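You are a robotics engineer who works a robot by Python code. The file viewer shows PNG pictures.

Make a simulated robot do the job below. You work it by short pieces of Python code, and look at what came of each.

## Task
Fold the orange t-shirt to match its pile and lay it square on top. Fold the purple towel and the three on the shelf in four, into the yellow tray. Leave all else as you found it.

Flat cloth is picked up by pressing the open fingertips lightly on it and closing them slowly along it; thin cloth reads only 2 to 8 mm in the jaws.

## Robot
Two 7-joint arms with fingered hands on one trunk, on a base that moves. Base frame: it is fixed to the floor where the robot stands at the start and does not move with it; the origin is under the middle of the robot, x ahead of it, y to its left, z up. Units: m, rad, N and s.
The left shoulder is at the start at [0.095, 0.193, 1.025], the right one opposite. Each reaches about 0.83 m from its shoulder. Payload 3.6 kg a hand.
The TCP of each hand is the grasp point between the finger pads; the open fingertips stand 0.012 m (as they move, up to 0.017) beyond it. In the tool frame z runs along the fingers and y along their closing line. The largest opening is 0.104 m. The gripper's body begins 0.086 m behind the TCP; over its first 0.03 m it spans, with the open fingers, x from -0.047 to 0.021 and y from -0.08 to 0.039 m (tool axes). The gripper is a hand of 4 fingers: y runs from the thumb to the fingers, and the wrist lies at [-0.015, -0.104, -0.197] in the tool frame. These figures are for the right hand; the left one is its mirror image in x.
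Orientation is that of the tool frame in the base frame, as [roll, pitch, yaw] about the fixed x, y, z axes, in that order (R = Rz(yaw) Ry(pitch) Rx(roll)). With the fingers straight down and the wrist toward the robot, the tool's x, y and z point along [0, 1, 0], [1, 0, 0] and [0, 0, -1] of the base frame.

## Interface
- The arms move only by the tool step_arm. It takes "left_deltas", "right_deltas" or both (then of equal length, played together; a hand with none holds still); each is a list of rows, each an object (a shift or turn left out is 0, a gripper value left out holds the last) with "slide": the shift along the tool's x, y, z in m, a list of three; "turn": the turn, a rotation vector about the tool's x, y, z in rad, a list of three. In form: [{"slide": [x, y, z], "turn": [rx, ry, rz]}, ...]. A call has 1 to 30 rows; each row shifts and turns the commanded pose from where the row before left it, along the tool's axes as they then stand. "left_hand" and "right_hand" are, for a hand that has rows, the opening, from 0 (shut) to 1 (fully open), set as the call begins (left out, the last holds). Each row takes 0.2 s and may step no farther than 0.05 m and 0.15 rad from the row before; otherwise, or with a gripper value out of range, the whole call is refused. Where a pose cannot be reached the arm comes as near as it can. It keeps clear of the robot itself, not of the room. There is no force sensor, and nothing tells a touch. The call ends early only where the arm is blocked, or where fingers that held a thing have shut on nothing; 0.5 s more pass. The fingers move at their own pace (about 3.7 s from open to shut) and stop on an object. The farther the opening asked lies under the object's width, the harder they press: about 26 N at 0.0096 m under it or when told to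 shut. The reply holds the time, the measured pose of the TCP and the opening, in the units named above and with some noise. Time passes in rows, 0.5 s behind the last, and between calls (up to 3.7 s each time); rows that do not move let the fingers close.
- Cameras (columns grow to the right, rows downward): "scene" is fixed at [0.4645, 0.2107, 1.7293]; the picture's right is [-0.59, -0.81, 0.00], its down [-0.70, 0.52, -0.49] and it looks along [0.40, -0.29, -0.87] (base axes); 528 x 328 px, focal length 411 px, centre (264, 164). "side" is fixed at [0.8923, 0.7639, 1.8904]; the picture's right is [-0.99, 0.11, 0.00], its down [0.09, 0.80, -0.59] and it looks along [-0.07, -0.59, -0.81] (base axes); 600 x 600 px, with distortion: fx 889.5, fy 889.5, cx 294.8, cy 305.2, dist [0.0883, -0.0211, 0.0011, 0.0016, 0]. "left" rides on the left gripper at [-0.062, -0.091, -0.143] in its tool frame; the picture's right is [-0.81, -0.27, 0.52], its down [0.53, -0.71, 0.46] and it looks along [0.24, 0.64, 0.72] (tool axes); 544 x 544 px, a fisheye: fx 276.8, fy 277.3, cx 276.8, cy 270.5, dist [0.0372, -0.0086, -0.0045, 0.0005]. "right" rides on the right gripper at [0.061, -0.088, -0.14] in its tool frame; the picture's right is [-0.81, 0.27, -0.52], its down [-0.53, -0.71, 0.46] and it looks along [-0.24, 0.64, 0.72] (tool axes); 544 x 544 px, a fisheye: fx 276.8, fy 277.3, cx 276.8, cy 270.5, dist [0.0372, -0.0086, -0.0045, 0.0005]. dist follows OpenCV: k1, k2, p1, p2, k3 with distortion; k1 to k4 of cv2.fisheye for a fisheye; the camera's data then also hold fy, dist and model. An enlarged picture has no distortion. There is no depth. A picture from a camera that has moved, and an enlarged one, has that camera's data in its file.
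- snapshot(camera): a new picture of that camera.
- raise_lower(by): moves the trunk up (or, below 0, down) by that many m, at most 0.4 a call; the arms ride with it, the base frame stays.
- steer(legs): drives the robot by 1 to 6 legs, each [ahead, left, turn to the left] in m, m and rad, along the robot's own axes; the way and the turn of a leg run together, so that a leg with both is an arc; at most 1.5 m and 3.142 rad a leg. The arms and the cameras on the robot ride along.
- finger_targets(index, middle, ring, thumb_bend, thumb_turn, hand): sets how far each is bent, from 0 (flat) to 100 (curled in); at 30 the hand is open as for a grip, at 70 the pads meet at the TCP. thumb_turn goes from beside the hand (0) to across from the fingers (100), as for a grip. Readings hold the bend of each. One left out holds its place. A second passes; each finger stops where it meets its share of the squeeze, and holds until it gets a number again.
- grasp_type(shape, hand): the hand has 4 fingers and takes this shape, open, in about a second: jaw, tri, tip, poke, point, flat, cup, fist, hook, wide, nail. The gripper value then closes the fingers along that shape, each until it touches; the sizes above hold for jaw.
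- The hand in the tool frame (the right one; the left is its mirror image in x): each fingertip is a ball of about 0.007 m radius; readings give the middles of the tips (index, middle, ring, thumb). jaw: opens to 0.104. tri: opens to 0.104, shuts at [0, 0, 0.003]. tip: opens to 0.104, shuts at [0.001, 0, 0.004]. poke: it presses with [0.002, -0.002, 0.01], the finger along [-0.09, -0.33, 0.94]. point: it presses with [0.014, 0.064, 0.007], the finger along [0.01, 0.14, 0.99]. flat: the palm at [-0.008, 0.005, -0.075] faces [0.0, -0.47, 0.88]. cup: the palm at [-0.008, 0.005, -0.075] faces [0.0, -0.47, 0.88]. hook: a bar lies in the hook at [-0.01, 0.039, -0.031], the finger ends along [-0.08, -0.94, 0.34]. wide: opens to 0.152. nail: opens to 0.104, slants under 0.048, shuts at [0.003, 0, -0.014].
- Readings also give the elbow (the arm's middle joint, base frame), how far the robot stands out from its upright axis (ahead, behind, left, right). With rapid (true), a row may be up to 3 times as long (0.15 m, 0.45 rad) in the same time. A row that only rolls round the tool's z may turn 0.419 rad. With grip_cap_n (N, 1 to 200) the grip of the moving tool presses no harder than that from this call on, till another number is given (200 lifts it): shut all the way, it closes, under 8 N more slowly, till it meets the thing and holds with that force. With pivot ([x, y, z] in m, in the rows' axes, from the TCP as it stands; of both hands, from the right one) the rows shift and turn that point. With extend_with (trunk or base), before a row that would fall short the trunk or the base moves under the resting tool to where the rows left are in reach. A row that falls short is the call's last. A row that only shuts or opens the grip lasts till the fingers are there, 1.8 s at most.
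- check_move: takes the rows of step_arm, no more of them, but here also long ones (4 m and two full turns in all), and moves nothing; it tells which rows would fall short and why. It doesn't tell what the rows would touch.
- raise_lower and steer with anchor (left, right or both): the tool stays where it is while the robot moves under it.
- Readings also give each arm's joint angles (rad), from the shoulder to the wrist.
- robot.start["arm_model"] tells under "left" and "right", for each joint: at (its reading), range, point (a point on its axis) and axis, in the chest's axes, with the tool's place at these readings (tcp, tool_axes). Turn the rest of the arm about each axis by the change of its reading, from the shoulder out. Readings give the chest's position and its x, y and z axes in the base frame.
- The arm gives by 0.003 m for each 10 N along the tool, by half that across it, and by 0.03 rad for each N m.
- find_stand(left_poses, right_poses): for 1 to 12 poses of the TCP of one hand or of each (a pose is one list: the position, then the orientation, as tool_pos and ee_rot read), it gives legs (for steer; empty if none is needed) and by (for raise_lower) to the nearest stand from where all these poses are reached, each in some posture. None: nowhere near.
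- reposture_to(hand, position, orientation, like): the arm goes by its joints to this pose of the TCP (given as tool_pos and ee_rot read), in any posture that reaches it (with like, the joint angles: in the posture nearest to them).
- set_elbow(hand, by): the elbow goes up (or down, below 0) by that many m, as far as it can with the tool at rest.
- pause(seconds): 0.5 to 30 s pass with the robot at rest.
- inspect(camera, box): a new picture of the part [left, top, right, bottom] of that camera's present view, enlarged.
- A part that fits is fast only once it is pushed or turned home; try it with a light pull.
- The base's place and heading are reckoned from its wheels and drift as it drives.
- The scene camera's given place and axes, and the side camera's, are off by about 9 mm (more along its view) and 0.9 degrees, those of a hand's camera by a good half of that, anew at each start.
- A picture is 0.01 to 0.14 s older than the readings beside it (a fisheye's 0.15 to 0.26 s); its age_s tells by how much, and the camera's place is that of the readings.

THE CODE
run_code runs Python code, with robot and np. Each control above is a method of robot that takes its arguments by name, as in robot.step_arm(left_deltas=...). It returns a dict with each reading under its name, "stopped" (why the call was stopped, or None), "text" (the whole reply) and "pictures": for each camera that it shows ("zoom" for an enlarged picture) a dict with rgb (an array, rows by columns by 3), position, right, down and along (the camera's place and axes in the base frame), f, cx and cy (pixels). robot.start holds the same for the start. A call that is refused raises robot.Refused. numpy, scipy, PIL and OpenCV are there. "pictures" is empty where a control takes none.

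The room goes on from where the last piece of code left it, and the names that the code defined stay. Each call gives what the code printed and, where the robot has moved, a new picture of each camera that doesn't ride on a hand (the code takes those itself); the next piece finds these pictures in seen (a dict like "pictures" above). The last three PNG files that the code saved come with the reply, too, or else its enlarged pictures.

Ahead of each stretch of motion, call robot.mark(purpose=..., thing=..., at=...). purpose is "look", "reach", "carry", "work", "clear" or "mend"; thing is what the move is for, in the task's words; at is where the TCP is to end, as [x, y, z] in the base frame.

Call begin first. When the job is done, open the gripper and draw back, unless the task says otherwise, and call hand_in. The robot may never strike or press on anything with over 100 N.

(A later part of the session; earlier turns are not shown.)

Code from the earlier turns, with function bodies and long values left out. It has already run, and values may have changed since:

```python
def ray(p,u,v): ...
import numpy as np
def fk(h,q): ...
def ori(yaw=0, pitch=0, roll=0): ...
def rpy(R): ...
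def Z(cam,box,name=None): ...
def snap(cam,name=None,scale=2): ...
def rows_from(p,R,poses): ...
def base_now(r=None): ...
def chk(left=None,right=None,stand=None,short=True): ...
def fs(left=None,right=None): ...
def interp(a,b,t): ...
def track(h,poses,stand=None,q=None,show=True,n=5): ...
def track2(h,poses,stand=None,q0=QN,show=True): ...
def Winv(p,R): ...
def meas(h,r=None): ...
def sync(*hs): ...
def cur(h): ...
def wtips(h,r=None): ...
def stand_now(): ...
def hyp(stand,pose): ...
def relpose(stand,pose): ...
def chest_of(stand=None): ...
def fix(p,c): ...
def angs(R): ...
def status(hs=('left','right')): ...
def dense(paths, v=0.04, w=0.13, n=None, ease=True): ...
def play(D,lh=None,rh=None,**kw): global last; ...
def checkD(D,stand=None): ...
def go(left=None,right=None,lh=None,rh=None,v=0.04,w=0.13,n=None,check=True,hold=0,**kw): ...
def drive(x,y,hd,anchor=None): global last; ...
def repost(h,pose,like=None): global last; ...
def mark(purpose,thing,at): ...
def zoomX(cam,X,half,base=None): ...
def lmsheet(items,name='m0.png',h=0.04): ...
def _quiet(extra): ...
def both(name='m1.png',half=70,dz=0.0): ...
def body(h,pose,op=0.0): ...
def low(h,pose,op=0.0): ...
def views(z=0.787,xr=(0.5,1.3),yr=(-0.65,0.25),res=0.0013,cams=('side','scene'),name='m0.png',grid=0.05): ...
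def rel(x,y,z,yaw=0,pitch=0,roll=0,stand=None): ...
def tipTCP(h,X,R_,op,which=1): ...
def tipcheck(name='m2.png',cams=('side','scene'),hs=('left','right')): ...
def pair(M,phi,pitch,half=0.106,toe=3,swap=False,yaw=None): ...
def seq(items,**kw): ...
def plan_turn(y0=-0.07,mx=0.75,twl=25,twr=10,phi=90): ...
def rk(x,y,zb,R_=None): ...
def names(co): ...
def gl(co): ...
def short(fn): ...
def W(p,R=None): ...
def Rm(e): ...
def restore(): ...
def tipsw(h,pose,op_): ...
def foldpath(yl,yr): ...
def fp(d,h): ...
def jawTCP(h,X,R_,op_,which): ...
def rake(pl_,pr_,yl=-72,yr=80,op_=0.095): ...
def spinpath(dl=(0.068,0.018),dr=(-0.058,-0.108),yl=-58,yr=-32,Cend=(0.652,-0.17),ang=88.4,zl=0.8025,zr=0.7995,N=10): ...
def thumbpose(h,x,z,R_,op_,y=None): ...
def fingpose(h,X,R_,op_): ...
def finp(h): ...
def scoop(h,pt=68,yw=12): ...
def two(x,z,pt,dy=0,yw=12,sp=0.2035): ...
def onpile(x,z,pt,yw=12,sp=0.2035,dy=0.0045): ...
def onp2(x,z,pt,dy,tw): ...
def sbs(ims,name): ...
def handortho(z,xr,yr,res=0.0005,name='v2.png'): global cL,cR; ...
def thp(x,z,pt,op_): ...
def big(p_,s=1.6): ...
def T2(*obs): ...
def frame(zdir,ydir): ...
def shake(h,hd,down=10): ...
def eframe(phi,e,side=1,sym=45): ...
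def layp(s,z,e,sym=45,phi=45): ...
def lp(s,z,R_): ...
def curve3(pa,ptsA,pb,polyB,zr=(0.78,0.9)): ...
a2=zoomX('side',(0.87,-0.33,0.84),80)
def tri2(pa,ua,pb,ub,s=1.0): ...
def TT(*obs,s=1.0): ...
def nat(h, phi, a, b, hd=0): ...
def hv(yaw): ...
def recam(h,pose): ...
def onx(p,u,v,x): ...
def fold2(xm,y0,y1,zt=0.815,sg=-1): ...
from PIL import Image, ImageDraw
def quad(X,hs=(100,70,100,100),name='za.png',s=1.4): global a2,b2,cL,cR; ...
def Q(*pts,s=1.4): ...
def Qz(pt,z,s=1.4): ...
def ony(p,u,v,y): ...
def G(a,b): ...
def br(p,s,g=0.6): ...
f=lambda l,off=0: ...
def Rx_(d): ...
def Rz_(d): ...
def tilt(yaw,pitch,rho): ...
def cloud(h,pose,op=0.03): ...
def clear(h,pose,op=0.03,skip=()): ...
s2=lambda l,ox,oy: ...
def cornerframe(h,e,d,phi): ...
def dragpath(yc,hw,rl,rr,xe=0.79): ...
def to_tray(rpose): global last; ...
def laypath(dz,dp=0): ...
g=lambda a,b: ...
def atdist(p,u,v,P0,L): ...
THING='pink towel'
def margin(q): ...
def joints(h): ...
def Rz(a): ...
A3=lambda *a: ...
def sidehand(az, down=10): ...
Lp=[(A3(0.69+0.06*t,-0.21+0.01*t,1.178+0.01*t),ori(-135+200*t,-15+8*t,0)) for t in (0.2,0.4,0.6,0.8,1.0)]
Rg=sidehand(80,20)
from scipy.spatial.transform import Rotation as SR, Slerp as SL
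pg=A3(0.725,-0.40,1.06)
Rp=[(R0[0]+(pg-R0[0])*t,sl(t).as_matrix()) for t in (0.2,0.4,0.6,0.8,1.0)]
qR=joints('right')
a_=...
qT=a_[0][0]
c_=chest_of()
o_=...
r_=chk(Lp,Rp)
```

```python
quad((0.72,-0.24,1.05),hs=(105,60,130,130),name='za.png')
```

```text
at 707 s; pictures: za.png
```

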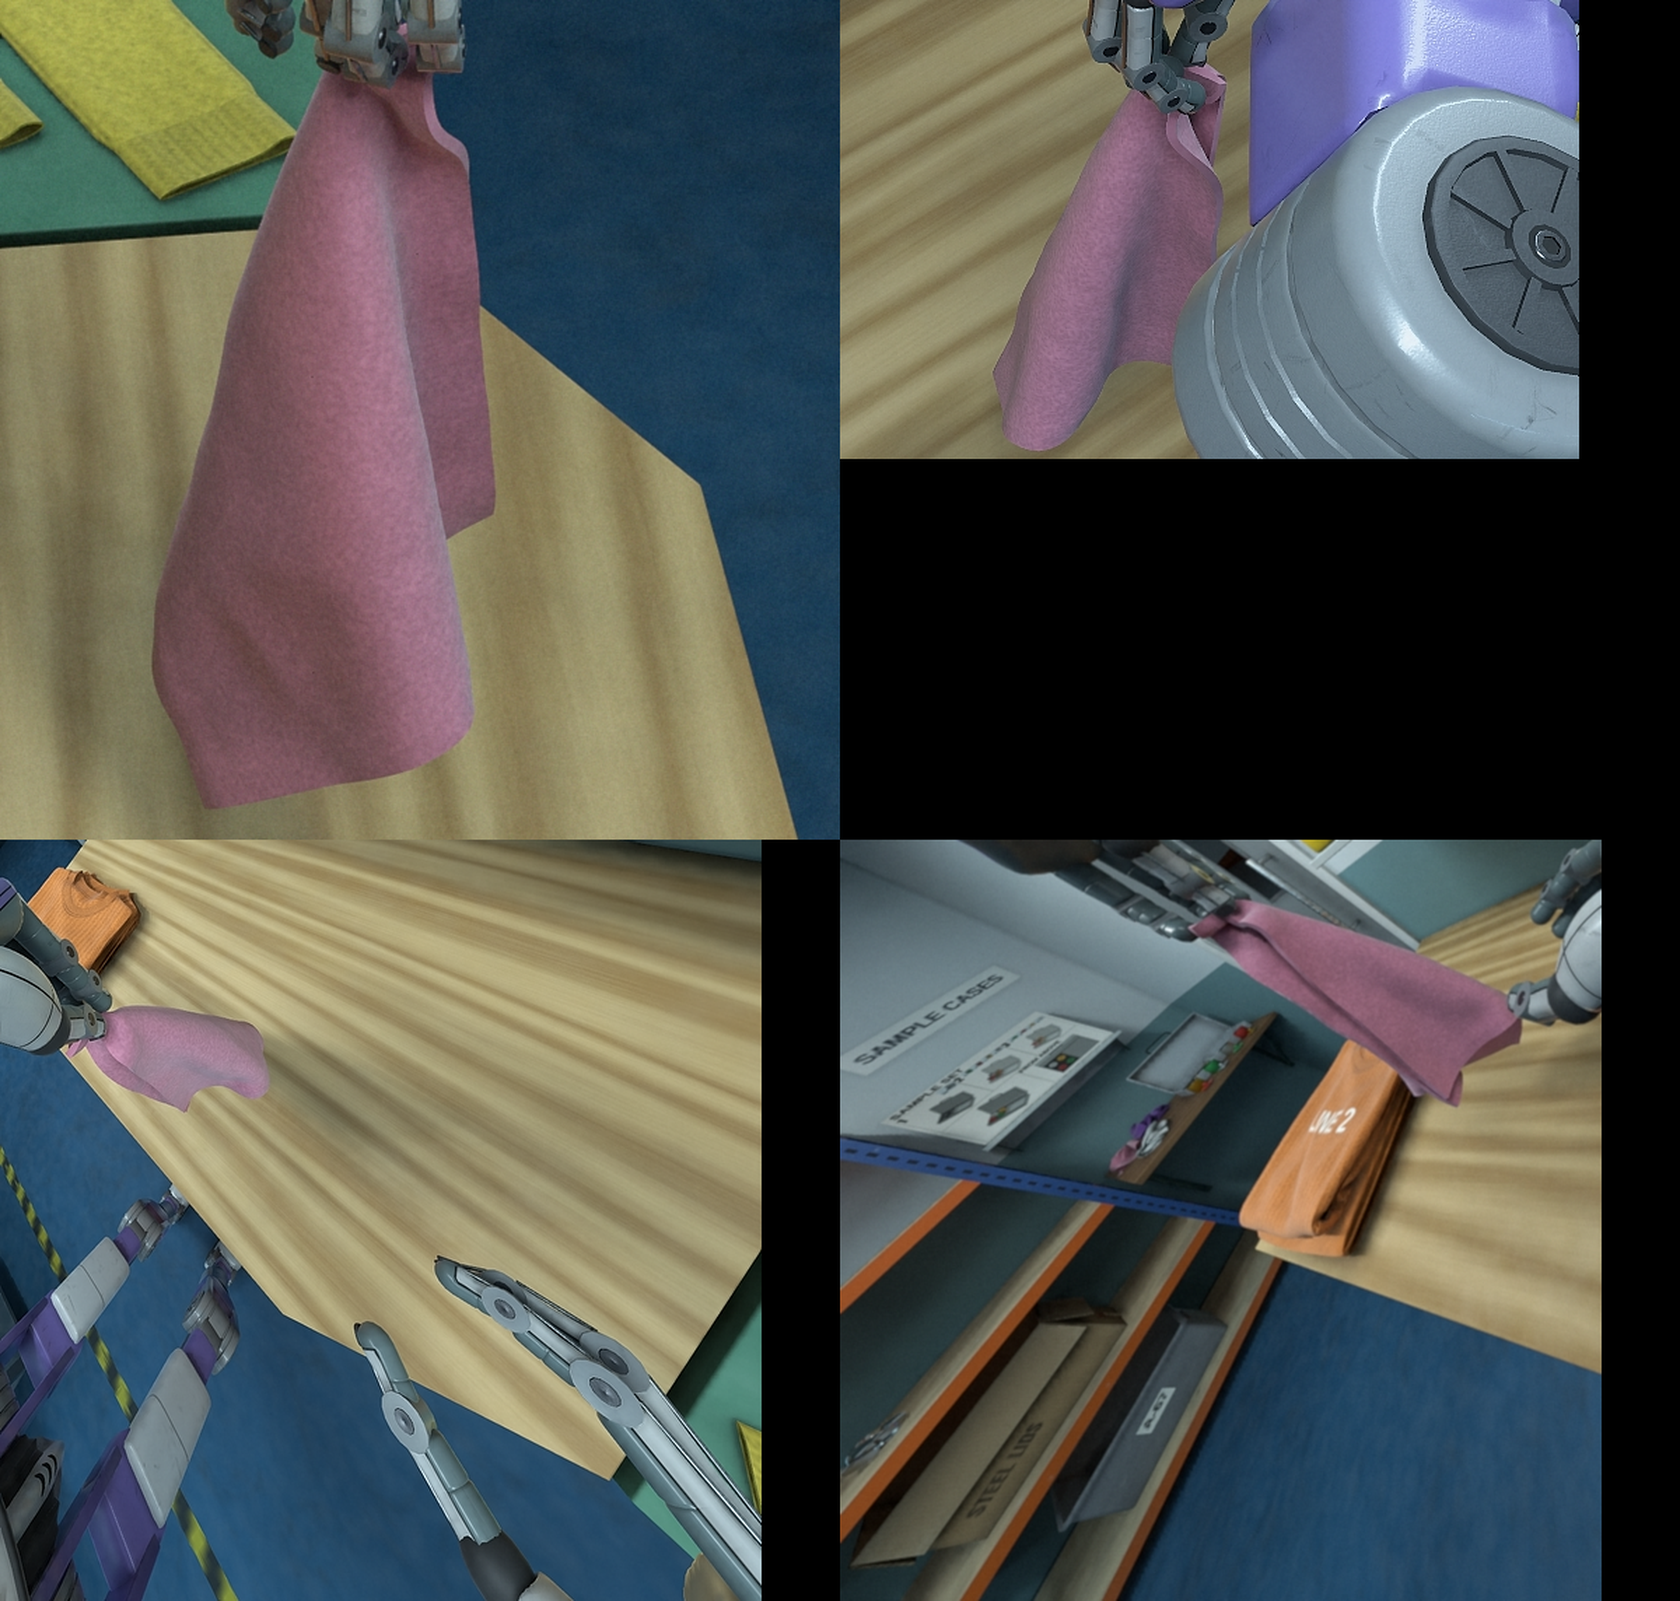

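```python
rs=snap('right'); ls=snap('left')
zr1=zoomX('right',(0.725,-0.235,1.06),95,base=rs); zr2=zoomX('right',(0.715,-0.27,0.955),45,base=rs); zl1=zoomX('left',(0.73,-0.24,1.0),45,base=ls)
sbs([br(z,1.2,0.75) if False else Image.fromarray(z['rgb']).resize((653,653),Image.LANCZOS) for z in (zr1,zr2,zl1)],'zb.png')
```

```text
at 707 s; pictures: zb.png
```

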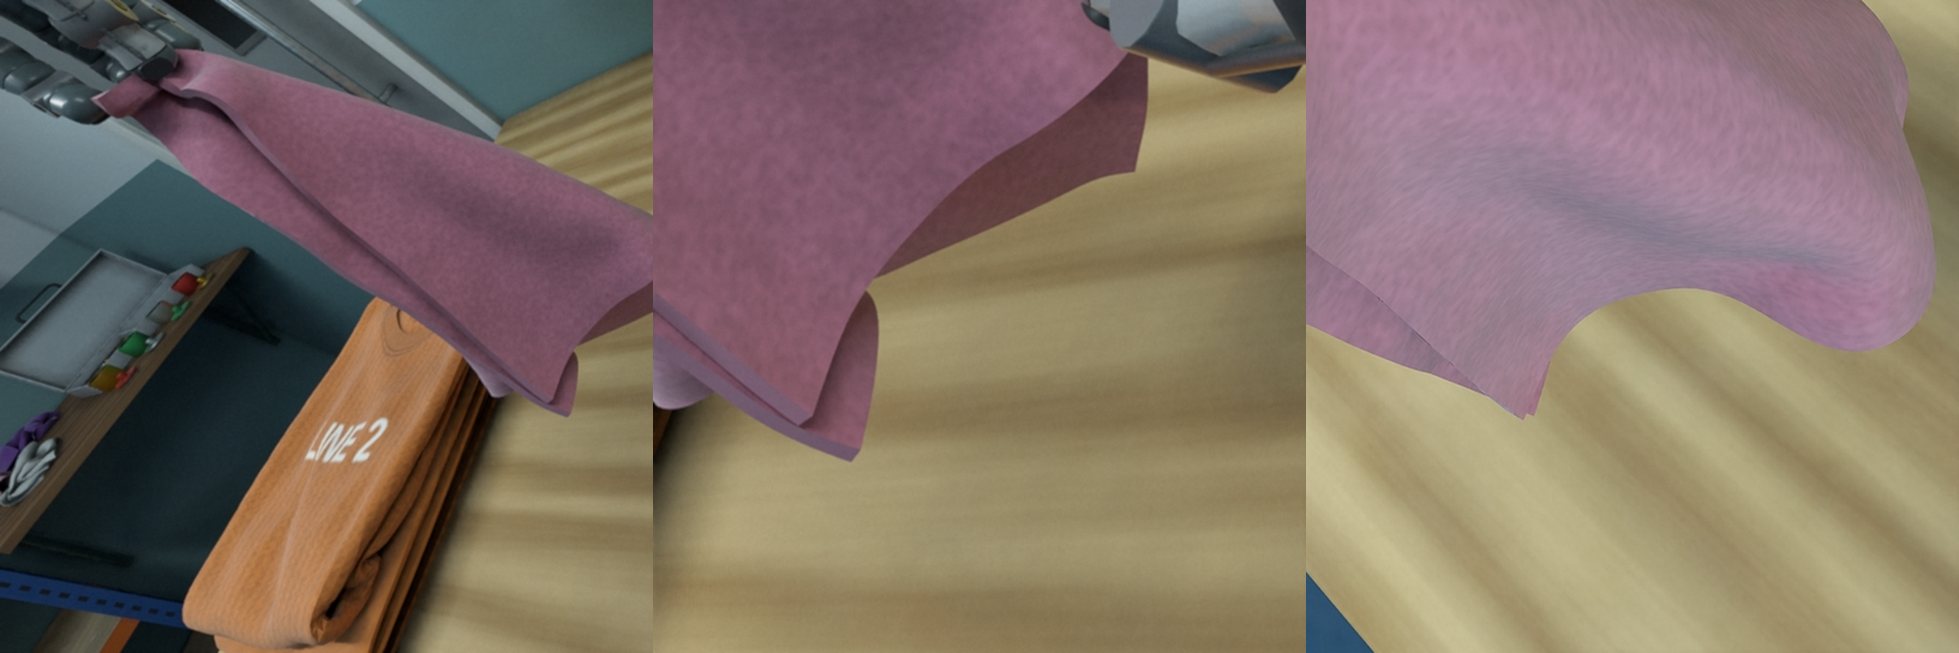

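```python
s_=653/544
print('P4',TT((zr2,(805-653,420)),(zl1,(1523-1306,418)),s=s_))
print('P2',TT((zr2,(855-653,455)),(zl1,(1535-1306,415)),s=s_), TT((zr2,((855-653)/s_,455/s_)),(a2,(495/1.4,512/1.4))))
dR=[(175,155),(230,200),(300,250),(360,285),(420,322),(480,372),(570,415)]
dS=[(432,95),(445,135),(468,160),(472,220),(482,330),(492,440),(495,512)]
print(curve3(a2,[(u/1.4,v/1.4) for u,v in dS],zr1,[(u/s_,v/s_) for u,v in [(140,122)]+dR],zr=(0.9,1.2)))
zl2=zoomX('left',(0.735,-0.22,1.13),60,base=ls); zr3=zoomX('right',(0.735,-0.22,1.13),45,base=rs); zs=zoomX('scene',(0.735,-0.22,1.13),28)
sbs([Image.fromarray(z['rgb']).resize((int(z['rgb'].shape[1]*1.2),int(z['rgb'].shape[0]*1.2)),Image.LANCZOS) for z in (zr3,zl2,zs)],'zb.png')
```

```text
P4 (array([ 0.6907, -0.2368,  0.9671]), array([0.4, 0.4]))
P2 (array([ 0.6895, -0.236 ,  0.9522]), array([0.4, 0.4])) (array([ 0.6896, -0.2326,  0.9498]), array([0.5, 0.5]))
(308.5714285714286, 67.85714285714286) [ 0.7299 -0.1874  1.174 ] 1.1
(317.8571428571429, 96.42857142857143) [ 0.7246 -0.189   1.157 ] 0.1
(334.28571428571433, 114.28571428571429) [ 0.7132 -0.2064  1.133 ] 0.2
(337.14285714285717, 157.14285714285714) [ 0.7108 -0.2048  1.1095] 0.1
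(344.28571428571433, 235.71428571428572) [ 0.7019 -0.2186  1.05  ] 0.0
(351.42857142857144, 314.2857142857143) [ 0.6959 -0.2152  1.0015] 0.2
(353.5714285714286, 365.7142857142857) [ 0.689  -0.2328  0.9495] 2.2
[array([ 0.72985374, -0.18739898,  1.174     ]), array([ 0.72458557, -0.1890013 ,  1.157     ]), array([ 0.71324023, -0.20639428,  1.133     ]), array([ 0.71081212, -0.2048054 ,  1.1095    ]), array([ 0.70192378, -0.2186267 ,  1.05      ]), array([ 0.69592192, -0.21520437,  1.0015    ]), array([ 0.68903863, -0.23277141,  0.9495    ])]
at 707 s; pictures: zb.png
```

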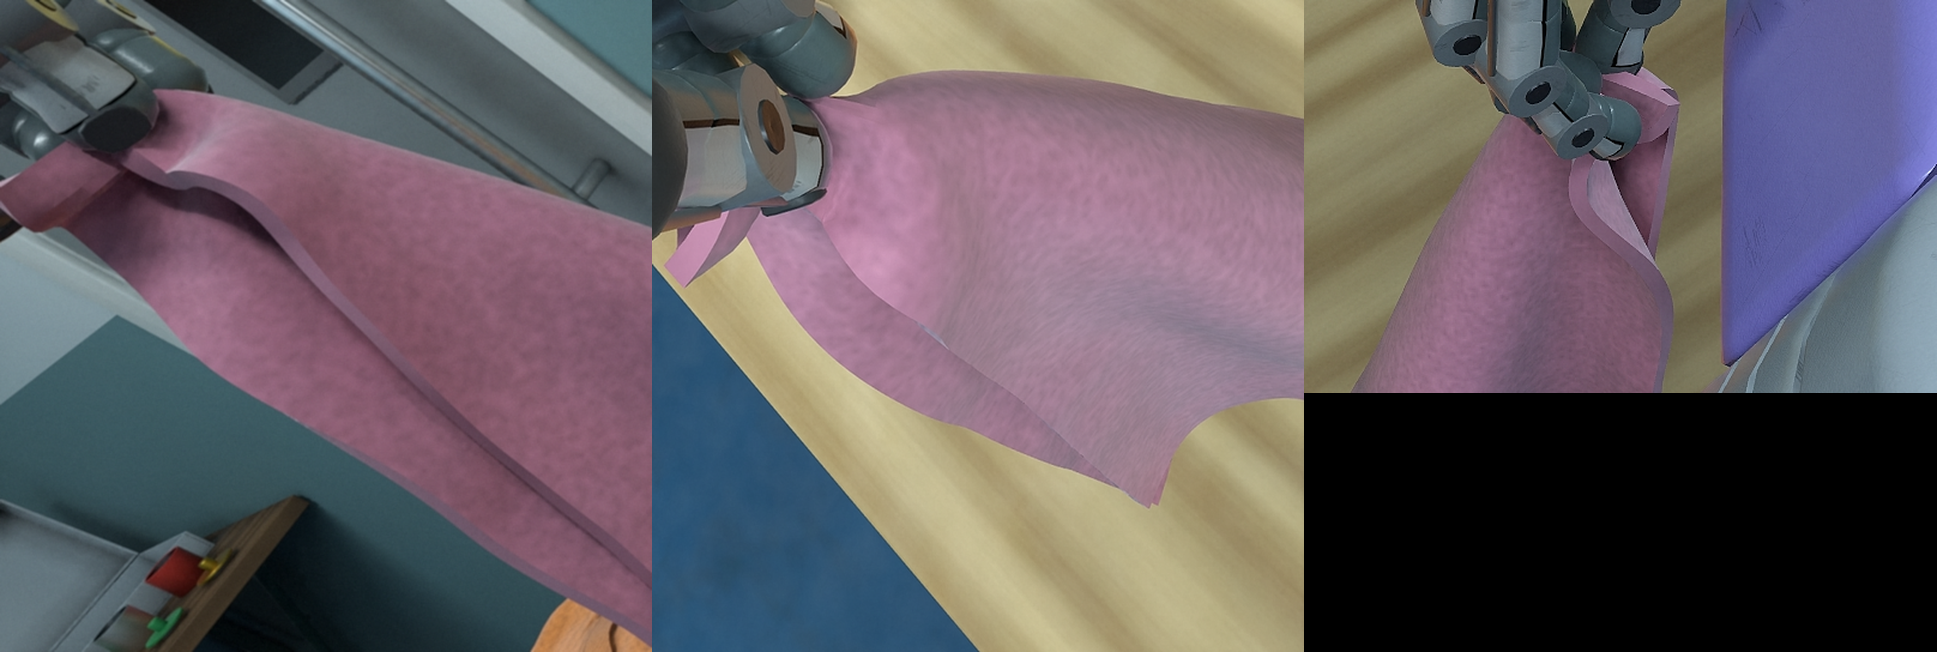

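```python
rs=snap('right'); ls=snap('left')
Xc=(0.70,-0.228,0.955)
zr2=zoomX('right',Xc,30,base=rs); zl1=zoomX('left',Xc,25,base=ls); zs=zoomX('side',Xc,30)
sbs([Image.fromarray(z['rgb']).resize((int(z['rgb'].shape[1]*1.15),int(z['rgb'].shape[0]*1.15)),Image.LANCZOS) for z in (zr2,zl1,zs)],'zb.png')
```

```text
at 707 s; pictures: zb.png
```

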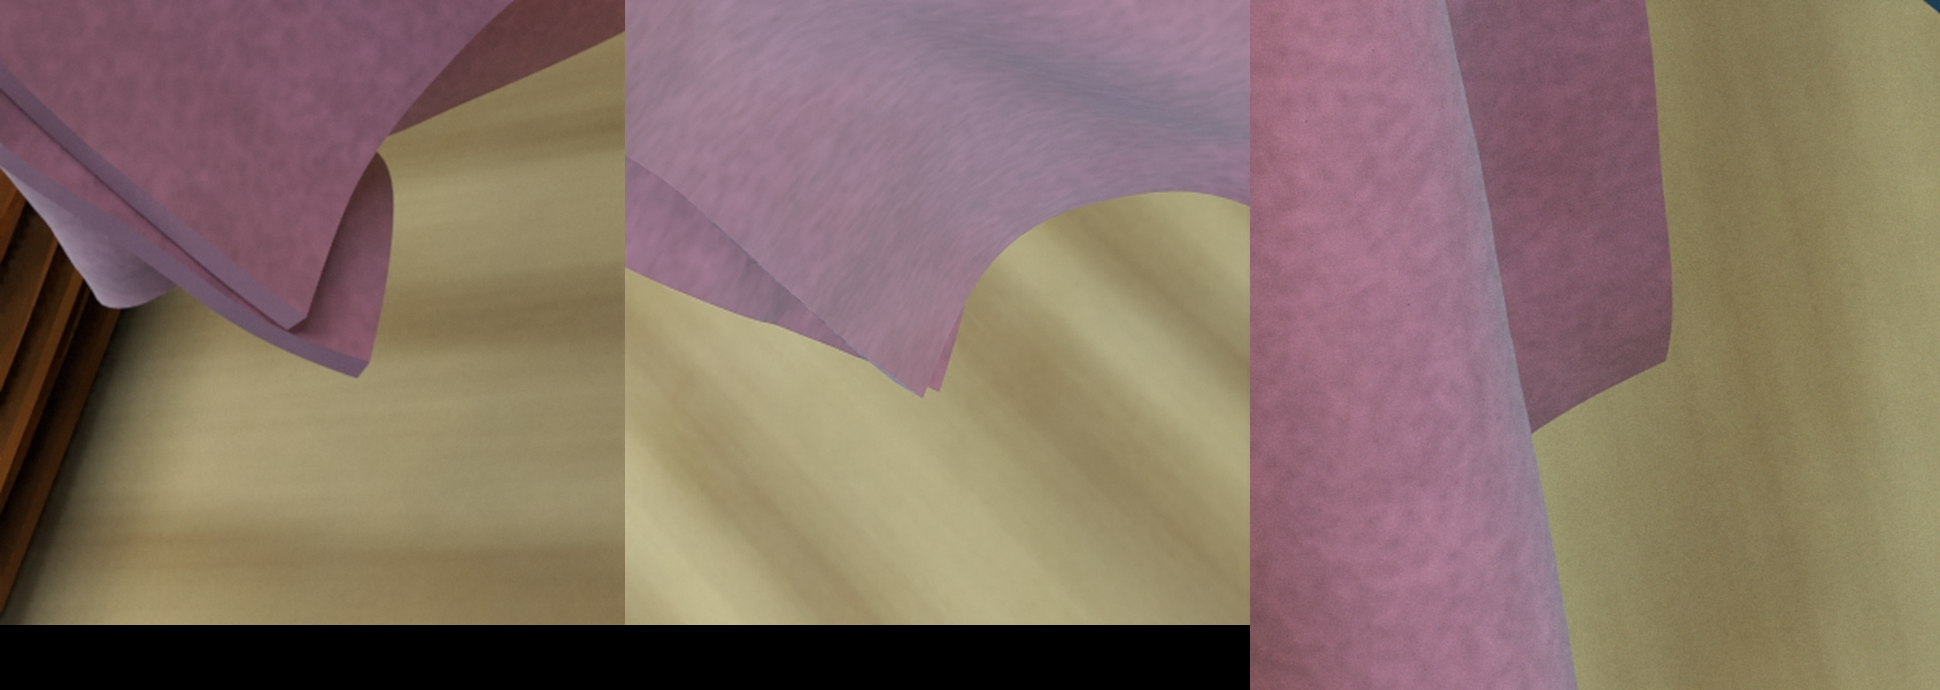

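```python
s_=1.15
Pi=TT((zr2,(369,362)),(zl1,(940-625,391)),s=s_); Po=TT((zr2,(357,377)),(zs,(1666-1250,361)),s=s_); print(Pi,Po)
print('P4 outer',TT((zr2,(305,318)),(zl1,(923-625,398)),s=s_))
sc=lambda L,o=0:[((u-o)/s_,v/s_) for u,v in L]
b_=curve3(zs,sc([(1635,375),(1600,393),(1565,413),(1532,433)],1250),zr2,sc([(363,370),(374,318),(384,258),(387,213),(374,163)]),zr=(0.9,1.0))
e_=curve3(zs,sc([(1672,320),(1670,250),(1660,150),(1647,10)],1250),zr2,sc([(357,377),(300,352),(230,315),(150,265),(70,212),(0,170)]),zr=(0.9,1.1))
```

```text
(array([ 0.69  , -0.2363,  0.9522]), array([0.3, 0.3])) (array([ 0.6896, -0.2313,  0.9493]), array([0.3, 0.3]))
P4 outer (array([ 0.691 , -0.2373,  0.9668]), array([0.3, 0.3]))
(334.7826086956522, 326.0869565217392) [ 0.6941 -0.2305  0.948 ] 1.6
(304.34782608695656, 341.7391304347826) [ 0.699  -0.2287  0.947 ] 1.7
(273.9130434782609, 359.13043478260875) [ 0.7039 -0.2264  0.946 ] 1.5
(245.21739130434784, 376.5217391304348) [ 0.7086 -0.2242  0.945 ] 1.4
(366.95652173913044, 278.26086956521743) [ 0.6905 -0.2266  0.961 ] 0.2
(365.21739130434787, 217.3913043478261) [ 0.6922 -0.2236  0.976 ] 0.3
(356.5217391304348, 130.43478260869566) [ 0.6952 -0.2199  0.9965] 0.4
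(345.21739130434787, 8.695652173913045) [ 0.6973 -0.2249  1.0155] 19.9
at 707 s; pictures: none, as the robot has not moved
```

```python
Pc=A3(0.6898,-0.2338,0.9508); e0=A3(0.0026,0.0077,0.0267); d0=A3(0.019,0.007,-0.004)
pl0,Rl0=cur('left'); qL=joints('left'); qR=joints('right')
for dpsi in (0,15,30):
    Mz=Rz_(dpsi); pl=pl0+A3(0,-0.01,0)*(dpsi>0)
    rl_=track2('left',[(pl,Mz@Rl0)],None,qL,show=False)[-1]
    for phi in (10,25,40):
        R_,b_,_c=cornerframe('right',Mz@e0,Mz@d0,phi); p_=pl+Mz@(Pc-pl0)+0.008*b_
        rr_=track2('right',[(p_-0.05*R_[:,2],R_),(p_,R_)],None,qR,show=False)[-1]
        print(dpsi,phi,'L %.3f %.2f'%(rl_[1],margin(rl_[0])),'R %.3f %.2f'%(rr_[1],margin(rr_[0])),np.round(rr_[0],2),'elb',np.round(rr_[2][3],2),'wrist',np.round(rr_[2][5],2),np.round(R_[:,2],2),clear('right',(p_,R_),0.03))
```

```text
0 10 L 0.000 0.15 R 0.000 0.19 [ 0.23 -0.21 -0.84  1.14  1.27  1.16  0.1 ] elb [ 0.3  -0.43  1.01] wrist [ 0.47 -0.22  0.92] [ 0.92  0.38 -0.02] {}
0 25 L 0.000 0.15 R 0.000 0.13 [ 0.32 -0.27 -0.8   0.8   0.99  1.29  0.56] elb [ 0.33 -0.41  1.02] wrist [ 0.49 -0.22  0.87] [0.88 0.43 0.23] {}
0 40 L 0.000 0.15 R 0.086 0.03 [ 0.6  -0.37 -0.72  0.06  0.83  1.68  1.07] elb [ 0.4  -0.38  1.06] wrist [ 0.51 -0.28  0.82] [0.77 0.44 0.47] {'table': (np.float64(0.007), 'wrist')}
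15 10 L 0.000 0.08 R 0.000 0.26 [ 0.08 -0.14 -0.56  1.37  0.95  0.63  0.29] elb [ 0.26 -0.45  1.  ] wrist [ 0.49 -0.3   0.92] [ 0.79  0.61 -0.02] {}
15 25 L 0.000 0.08 R 0.000 0.33 [ 0.26 -0.07 -0.75  1.07  0.86  0.97  0.72] elb [ 0.31 -0.47  1.  ] wrist [ 0.5  -0.3   0.87] [0.74 0.64 0.23] {}
15 40 L 0.000 0.08 R 0.000 0.20 [ 0.49 -0.21 -0.84  0.49  0.77  1.39  1.15] elb [ 0.37 -0.43  1.03] wrist [ 0.53 -0.29  0.83] [0.63 0.62 0.47] {'table': (np.float64(-0.001), 'wrist')}
30 10 L 0.000 0.03 R 0.000 0.40 [ 0.13 -0.   -0.52  1.42  0.7   0.36  0.68] elb [ 0.28 -0.5   1.  ] wrist [ 0.52 -0.36  0.92] [ 0.61  0.79 -0.02] {}
30 25 L 0.000 0.03 R 0.000 0.51 [ 0.35  0.11 -0.84  1.11  0.8   0.82  0.99] elb [ 0.34 -0.52  1.01] wrist [ 0.53 -0.36  0.87] [0.55 0.81 0.23] {'table': (np.float64(0.039), 'wrist')}
30 40 L 0.000 0.03 R 0.000 0.34 [ 0.53 -0.07 -0.92  0.57  0.68  1.26  1.39] elb [ 0.39 -0.47  1.03] wrist [ 0.56 -0.35  0.83] [0.45 0.76 0.47] {'table': (np.float64(-0.009), 'wrist')}
at 707 s; pictures: none, as the robot has not moved
```

```python
eh=e0/np.linalg.norm(e0); dh=d0/np.linalg.norm(d0)
Rg,b_,_c=cornerframe('right',e0,d0,14)
pg=Pc+0.005*eh+0.014*dh
R0=cur('right'); sl=SL([0,1],SR.from_matrix([R0[1],Rg]))
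Rp=[(A3(0.675,-0.32,0.995),sl(0.6).as_matrix()),(pg-0.045*Rg[:,2],Rg)]
print(chk(None,Rp+[(pg,Rg)]))
mark('reach',THING,[float(x) for x in pg])
ok=go(right=Rp,rh=0.29,v=0.03); status(['right'])
rs=snap('right'); ls=snap('left')
zr2=zoomX('right',Pc,45,base=rs); zl1=zoomX('left',Pc,35,base=ls); zs=zoomX('side',Pc,40)
sbs([Image.fromarray(z['rgb']).resize((int(z['rgb'].shape[1]*1.15),int(z['rgb'].shape[0]*1.15)),Image.LANCZOS) for z in (zr2,zl1,zs)],'zb.png')
```

```text
right hand would fall short: row 2, 3 (row 2: joint 7 at its end (1 is at the shoulder); short by 0.062 m and 0.297 rad; the last pose is in reach with the trunk moved by -0.05 m)
NOT MOVED: right hand would fall short: row 8, 9, 10 (row 8: joint 7 at its end (1 is at the shoulder); short by 0.024 m and 0.122 rad; the last pose is in reach with the trunk moved by -0.05 m)
t 704.2 stopped None stand [ 0.247 -0.324  0.057] trunk [-0.532, 0.004]
  right [ 0.7249 -0.4002  1.0602] [-9.9  0.1 69.9] err [-0.1 -0.5  0. ] open 0.0401 bend [54.0, 55.0, 55.0, 55.0, 100.0] tipz [1.0568 1.0413 1.0265 1.0512] q [ 0.38  0.72 -0.45  1.92  1.06 -0.49  1.05] elb [ 0.34 -0.71  1.08]
at 707 s; pictures: scene, side, zb.png
```

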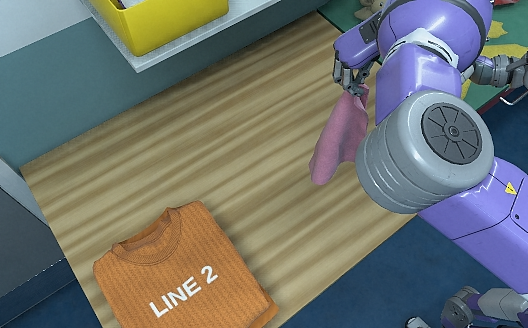

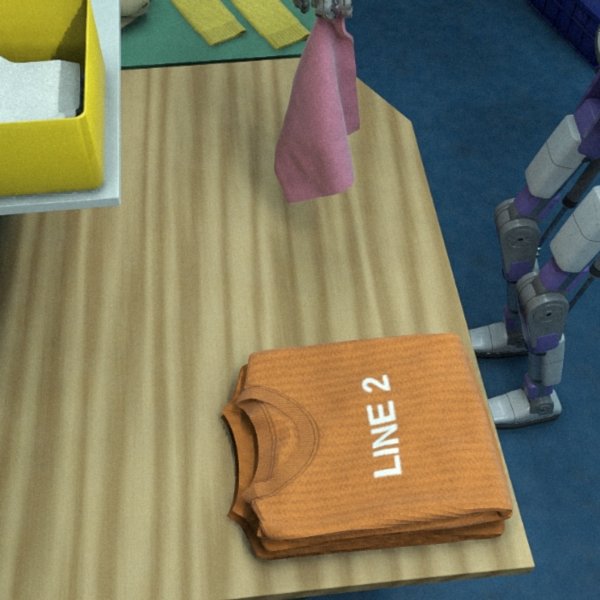

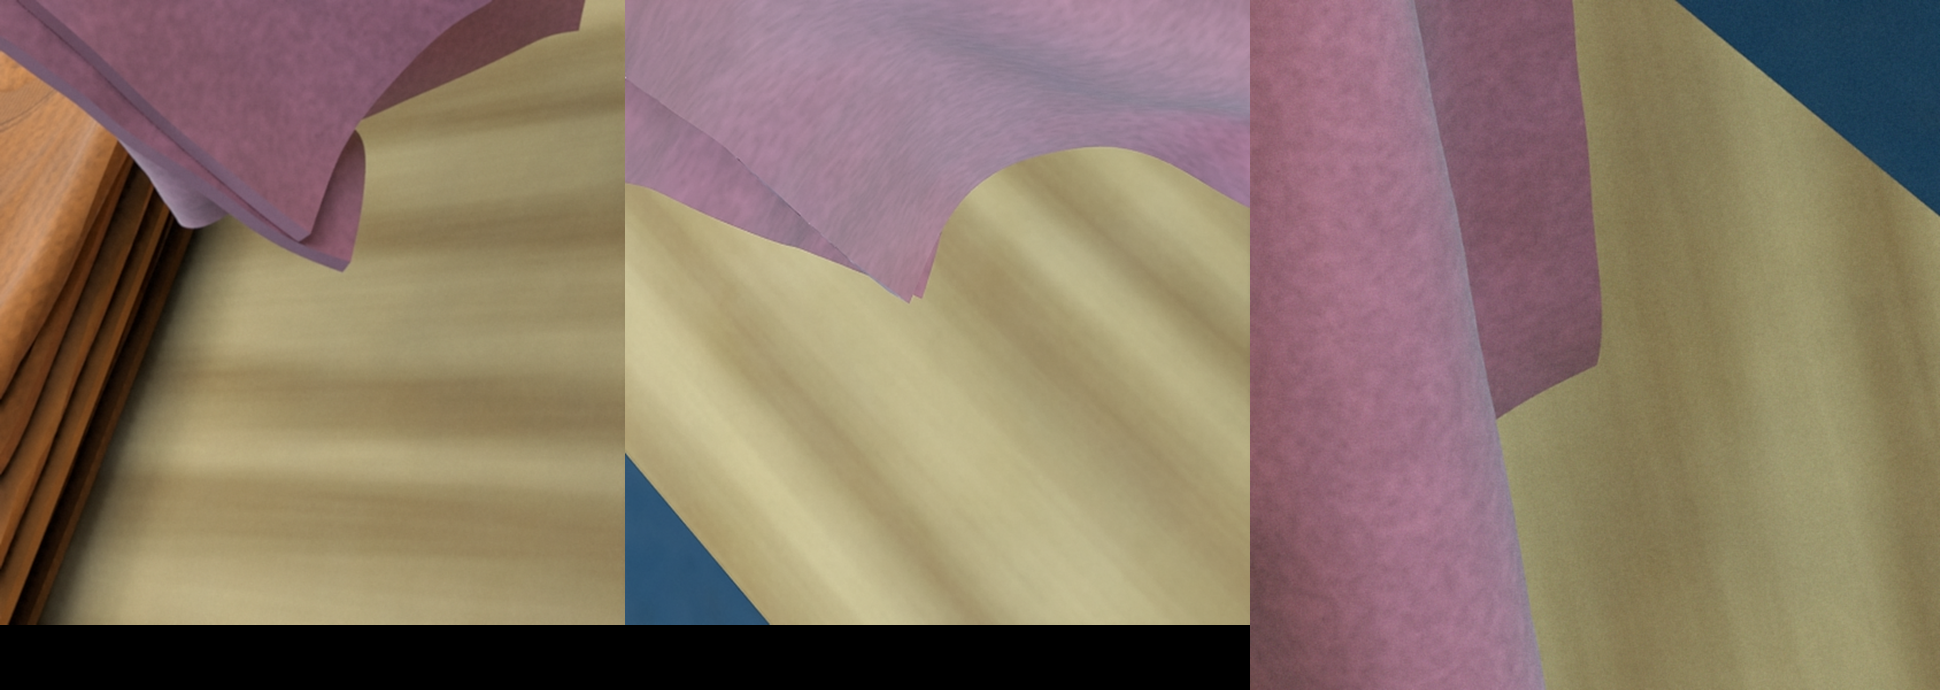

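```python
def jpath(h,q0,q1,n=12):
    c_=chest_of(); out=[]
    for t in np.linspace(0,1,n+1)[1:]:
        o_=fk(h,q0+(q1-q0)*t); out.append((c_[0]+c_[1]@o_[0],c_[1]@o_[1]))
    return out
pre=(pg-0.05*Rg[:,2],Rg)
qT=track2('right',[pre],None,np.array([0.23,-0.2,-0.84,1.14,1.2,1.16,0.2]))[-1][0]
Rp=jpath('right',qR,qT,12)
for p_,R_ in Rp: print(np.round(p_,3),np.round(R_[:,2],2))
print(chk(None,Rp+[(pg,Rg)]))
```

```text
right [ 0.66 -0.25  0.95] err 0.000 [ 0.14 -0.13 -0.88  1.22  1.19  1.2   0.19] elbow [ 0.27 -0.45  1.  ] wrist [ 0.44 -0.23  0.9 ]
[ 0.731 -0.382  1.052] [ 0.2   0.94 -0.26]
[ 0.736 -0.365  1.044] [ 0.26  0.95 -0.18]
[ 0.739 -0.35   1.035] [ 0.31  0.94 -0.1 ]
[ 0.74  -0.336  1.025] [ 0.38  0.92 -0.04]
[ 0.739 -0.323  1.015] [0.45 0.89 0.01]
[ 0.735 -0.311  1.004] [0.53 0.85 0.06]
[ 0.729 -0.3    0.993] [0.6  0.79 0.08]
[ 0.72  -0.289  0.982] [0.68 0.73 0.1 ]
[ 0.709 -0.278  0.972] [0.75 0.66 0.1 ]
[ 0.694 -0.268  0.963] [0.81 0.58 0.1 ]
[ 0.677 -0.257  0.956] [0.87 0.49 0.08]
[ 0.657 -0.248  0.951] [0.92 0.4  0.05]
right hand would fall short: row 10 (row 10: the arm would meet the robot's body; short by 0.009 m and 0.052 rad; the last pose is in reach with the trunk moved by -0.05 m)
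at 707 s; pictures: scene, side
```

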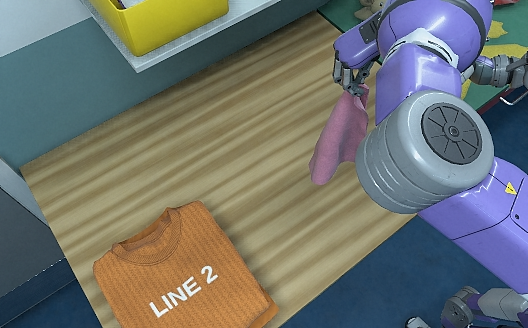

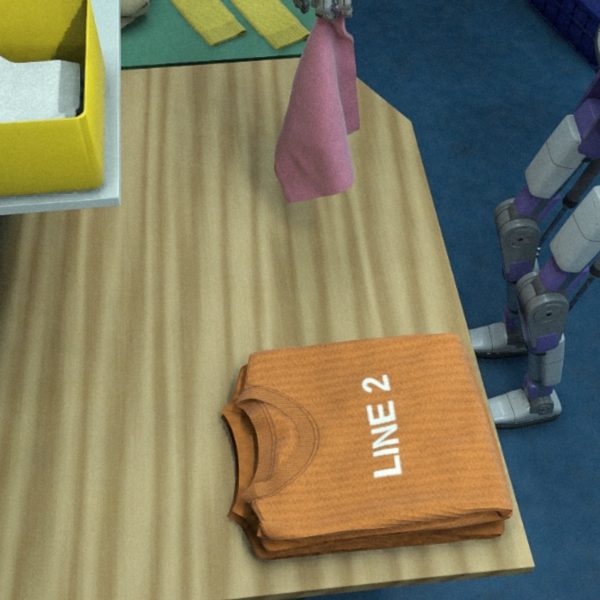

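```python
dpsi=26; Mz=Rz_(dpsi); pl=A3(0.75,-0.215,1.195); Rl1=ori(91,-15,0)
Rg1,b_,_c=cornerframe('right',Mz@e0,Mz@d0,12)
pg1=pl+Mz@(pg-pl0)
pre=(pg1-0.055*Rg1[:,2],Rg1)
qT=track2('right',[pre],None,np.array([0.13,0.05,-0.55,1.42,0.85,0.45,0.7]))[-1][0]
Rp=jpath('right',qR,qT,8)
Lp=[interp((pl0,Rl0),(pl,Rl1),t) for t in np.linspace(0,1,9)[1:]]
for p_,R_ in Rp: print(np.round(p_,3),np.round(R_[:,2],2))
a_=track2('left',Lp[-1:],None,qL)
print(chk(Lp+[Lp[-1]],Rp+[(pg1,Rg1)]))
```

```text
right [ 0.68 -0.3   0.96] err 0.000 [ 0.06  0.15 -0.61  1.56  0.98  0.5   0.5 ] elbow [ 0.25 -0.54  1.  ] wrist [ 0.48 -0.39  0.92]
[ 0.727 -0.385  1.047] [ 0.2   0.94 -0.28]
[ 0.727 -0.37   1.035] [ 0.25  0.94 -0.21]
[ 0.725 -0.356  1.022] [ 0.31  0.94 -0.16]
[ 0.721 -0.344  1.008] [ 0.37  0.92 -0.1 ]
[ 0.715 -0.332  0.995] [ 0.44  0.89 -0.06]
[ 0.707 -0.322  0.983] [ 0.51  0.86 -0.03]
[ 0.697 -0.311  0.971] [ 0.58  0.81 -0.  ]
[ 0.684 -0.302  0.959] [0.66 0.75 0.01]
left [ 0.75 -0.22  1.2 ] err 0.000 [ 2.02  0.35 -1.73  1.31  1.63 -1.91  2.49] elbow [ 0.54 -0.05  1.4 ] wrist [ 0.74 -0.27  1.41]
every row is in reach
at 707 s; pictures: scene, side
```

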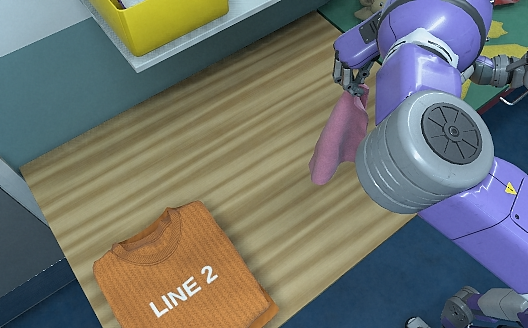

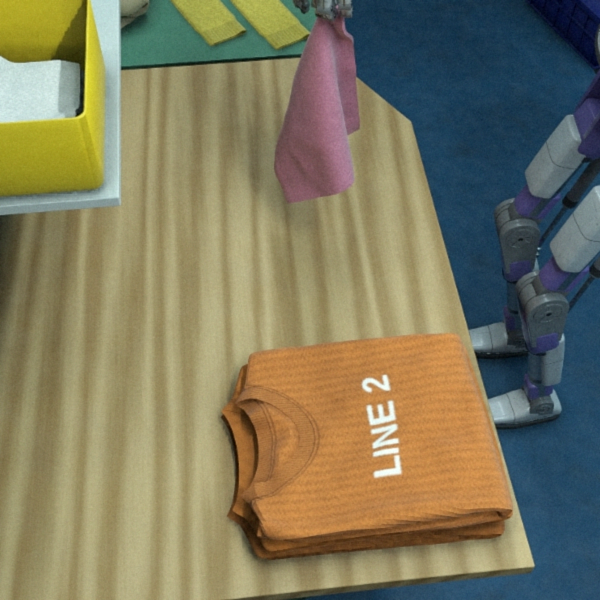

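```python
mark('reach',THING,[float(x) for x in pg1])
ok=go(left=Lp,right=Rp,rh=0.29,v=0.02,w=0.08); status()
```

```text
t 709.7 stopped None stand [ 0.247 -0.324  0.057] trunk [-0.532, 0.004]
  left [ 0.7499 -0.2144  1.1975] [ 90.9 -15.2  -0.3] err [-0.1  0.6  2.5] open 0.0 bend [68.0, 71.0, 72.0, 70.0, 100.0] tipz [1.1853 1.1854 1.1908 1.1893] q [ 2.1   0.34 -1.86  1.31  1.73 -1.82  2.48] elb [ 0.54 -0.05  1.42]
  right [ 0.684  -0.3021  0.9592] [-41.3  13.   90.6] err [ 0.1 -0.2  0. ] open 0.0306 bend [59.0, 58.0, 58.0, 58.0, 100.0] tipz [0.9629 0.9467 0.9301 0.9462] q [ 0.    0.07 -0.51  1.55  0.75  0.43  0.65] elb [ 0.24 -0.52  1.  ]
at 710 s; pictures: scene, side
```

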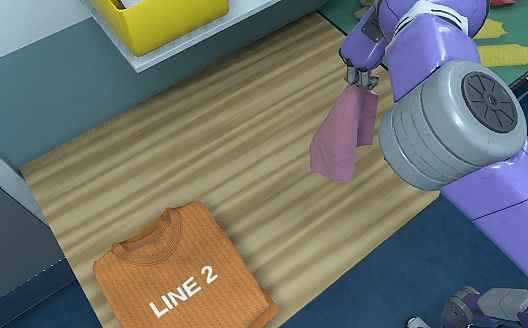

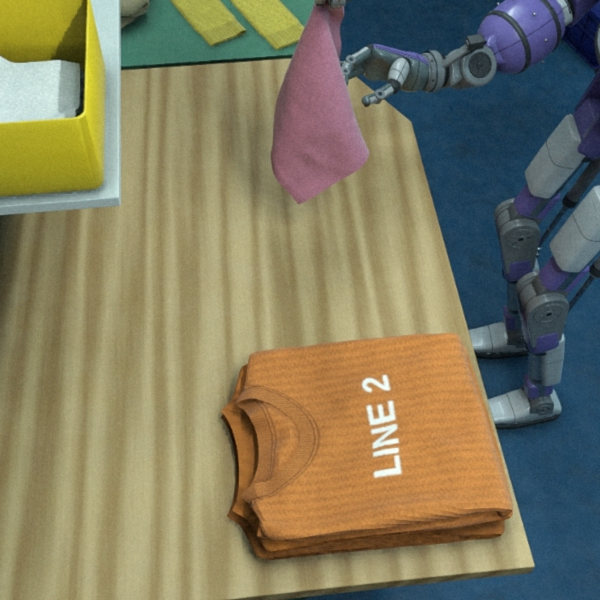

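```python
rs=snap('right'); ls=snap('left')
Xc=pg1-0.012*Rg1[:,2]
zr2=zoomX('right',Xc,60,base=rs); zl1=zoomX('left',Xc,40,base=ls); zs=zoomX('side',Xc,40)
sbs([Image.fromarray(z['rgb']).resize((int(z['rgb'].shape[1]*1.15),int(z['rgb'].shape[0]*1.15)),Image.LANCZOS) for z in (zr2,zl1,zs) if z is not None],'zb.png')
```

```text
at 711 s; pictures: zb.png
```

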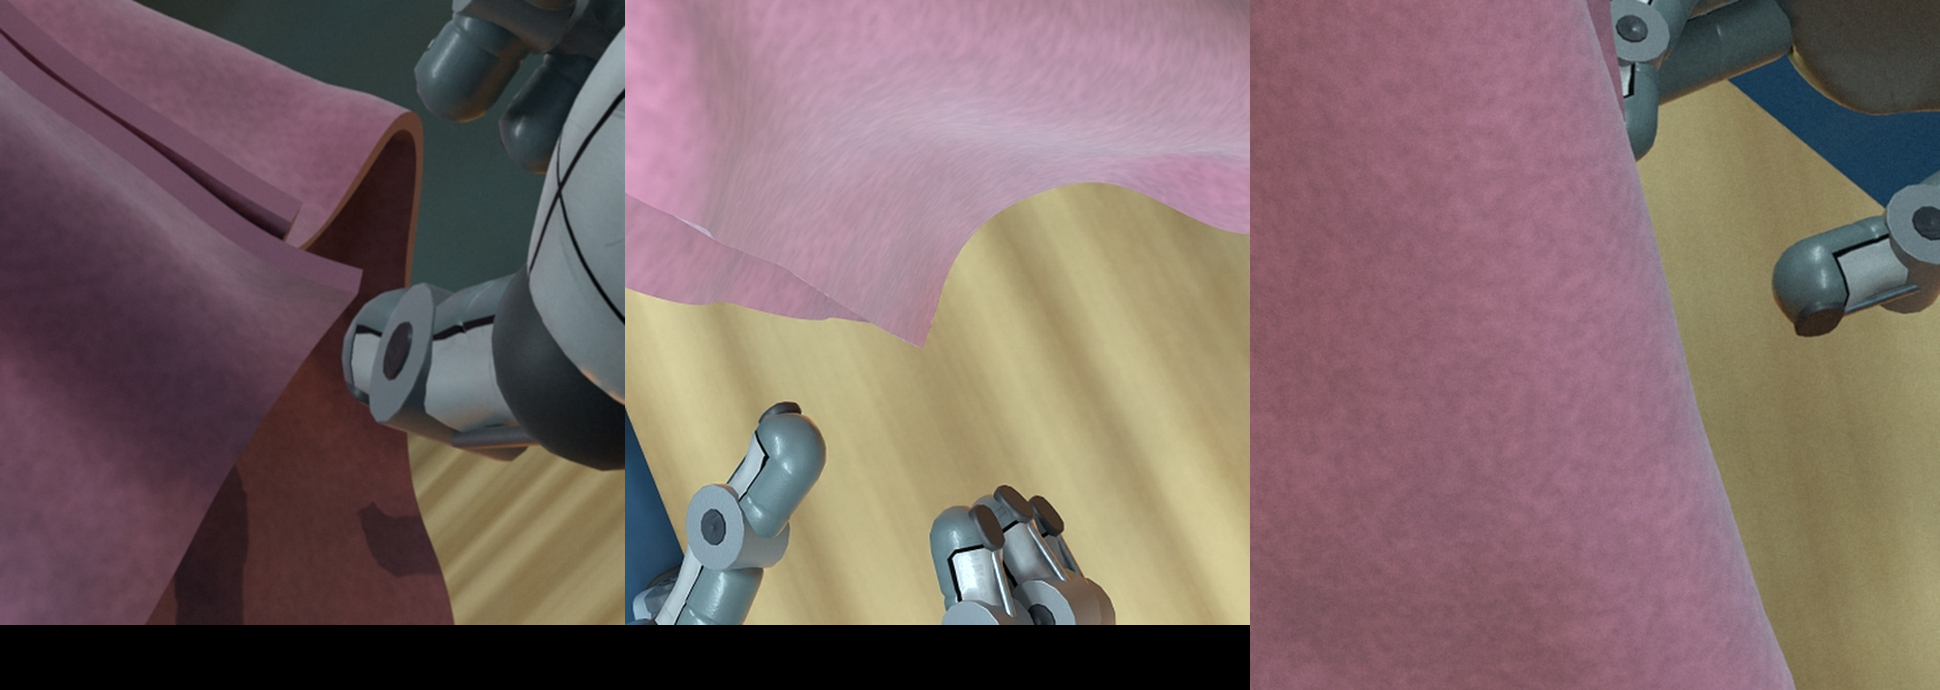

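```python
P4o,er=TT((zr2,(301,203)),(zl1,(921-625,348)),s=1.15); print(P4o,er)
zc_=zoomX('scene',Xc,20)
sbs([Image.fromarray(zc_['rgb']).resize((1056,656),Image.LANCZOS)],'zb.png')
pr,Rr_=meas('right')
print('P4 tool',np.round(Rr_.T@(P4o-pr),4))
o,d=ray(zr2,360/1.15,280/1.15); o=np.array(o);d=np.array(d)
for t in np.arange(0.19,0.235,0.008): print(np.round(o+t*d,4),np.round(Rr_.T@(o+t*d-pr),4))
```

```text
[ 0.7107 -0.2791  0.9735] [0.7 0.7]
P4 tool [0.0125 0.008  0.035 ]
[ 0.6775 -0.2863  0.9634] [ 0.0075 -0.014   0.0076]
[ 0.685  -0.2838  0.9621] [ 0.0052 -0.0104  0.0144]
[ 0.6924 -0.2813  0.9607] [ 0.0029 -0.0068  0.0212]
[ 0.6999 -0.2788  0.9594] [ 0.0006 -0.0033  0.028 ]
[ 0.7074 -0.2763  0.958 ] [-0.0016  0.0003  0.0348]
[ 0.7149 -0.2738  0.9567] [-0.0039  0.0039  0.0416]
at 711 s; pictures: zb.png
```

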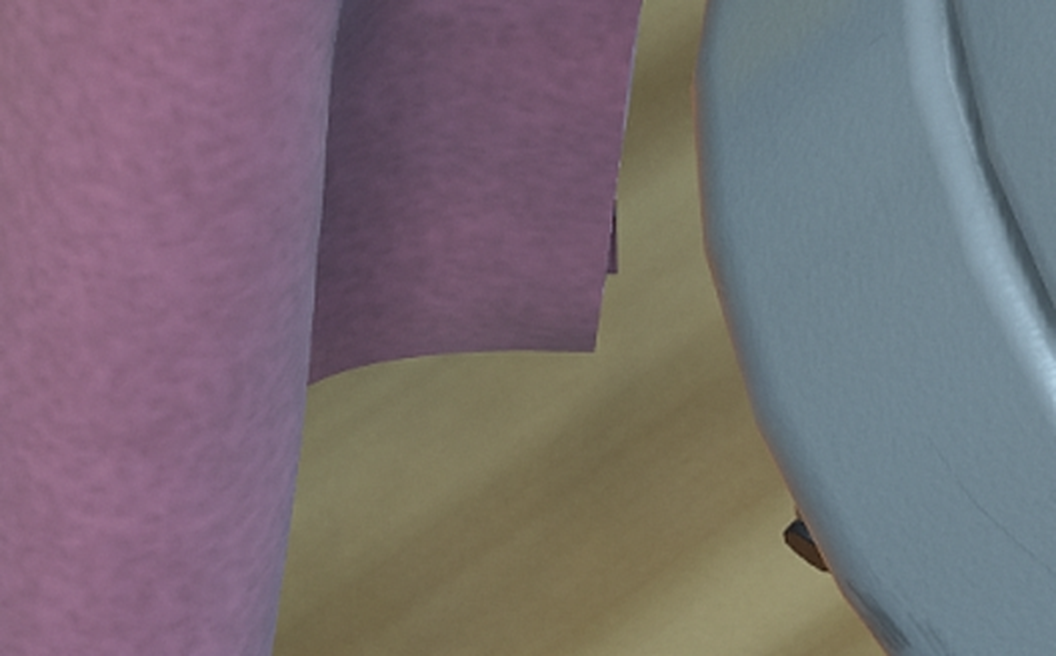

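```python
P2o,er=TT((zr2,(358/1.15,293/1.15)),(zc_,(595/2,351/2))); print(np.round(Rr_.T@(P2o-pr),4),er)
pc,Rc=cur('right')
tg=pr+Rr_@A3(-0.0015,0.002,0.050)
mark('reach',THING,[float(x) for x in tg])
ok=go(right=[(tg,Rc)],n=5)
ok=go(right=[(tg,Rc)],rh=0.0,n=7); status(['right'])
rs=snap('right'); ls=snap('left')
zr2=zoomX('right',tg,60,base=rs); zl1=zoomX('left',tg,40,base=ls); zs=zoomX('scene',tg,22)
sbs([Image.fromarray(z['rgb']).resize((int(z['rgb'].shape[1]*1.15),int(z['rgb'].shape[0]*1.15)),Image.LANCZOS) for z in (zr2,zl1,zs) if z is not None],'zb.png')
```

```text
[-0.0021 -0.0008  0.0356] [0.7 0.7]
t 716.4 stopped None stand [ 0.247 -0.324  0.057] trunk [-0.532, 0.004]
  right [ 0.7187 -0.2665  0.9583] [-41.2  13.   90.7] err [ 0.1 -0.5 -0.4] open 0.0 bend [69.0, 73.0, 72.0, 70.0, 100.0] tipz [0.9595 0.94   0.9237 0.949 ] q [ 0.36  0.22 -1.    1.39  1.42  0.78  0.33] elb [ 0.34 -0.56  1.01]
at 716 s; pictures: scene, side, zb.png
```

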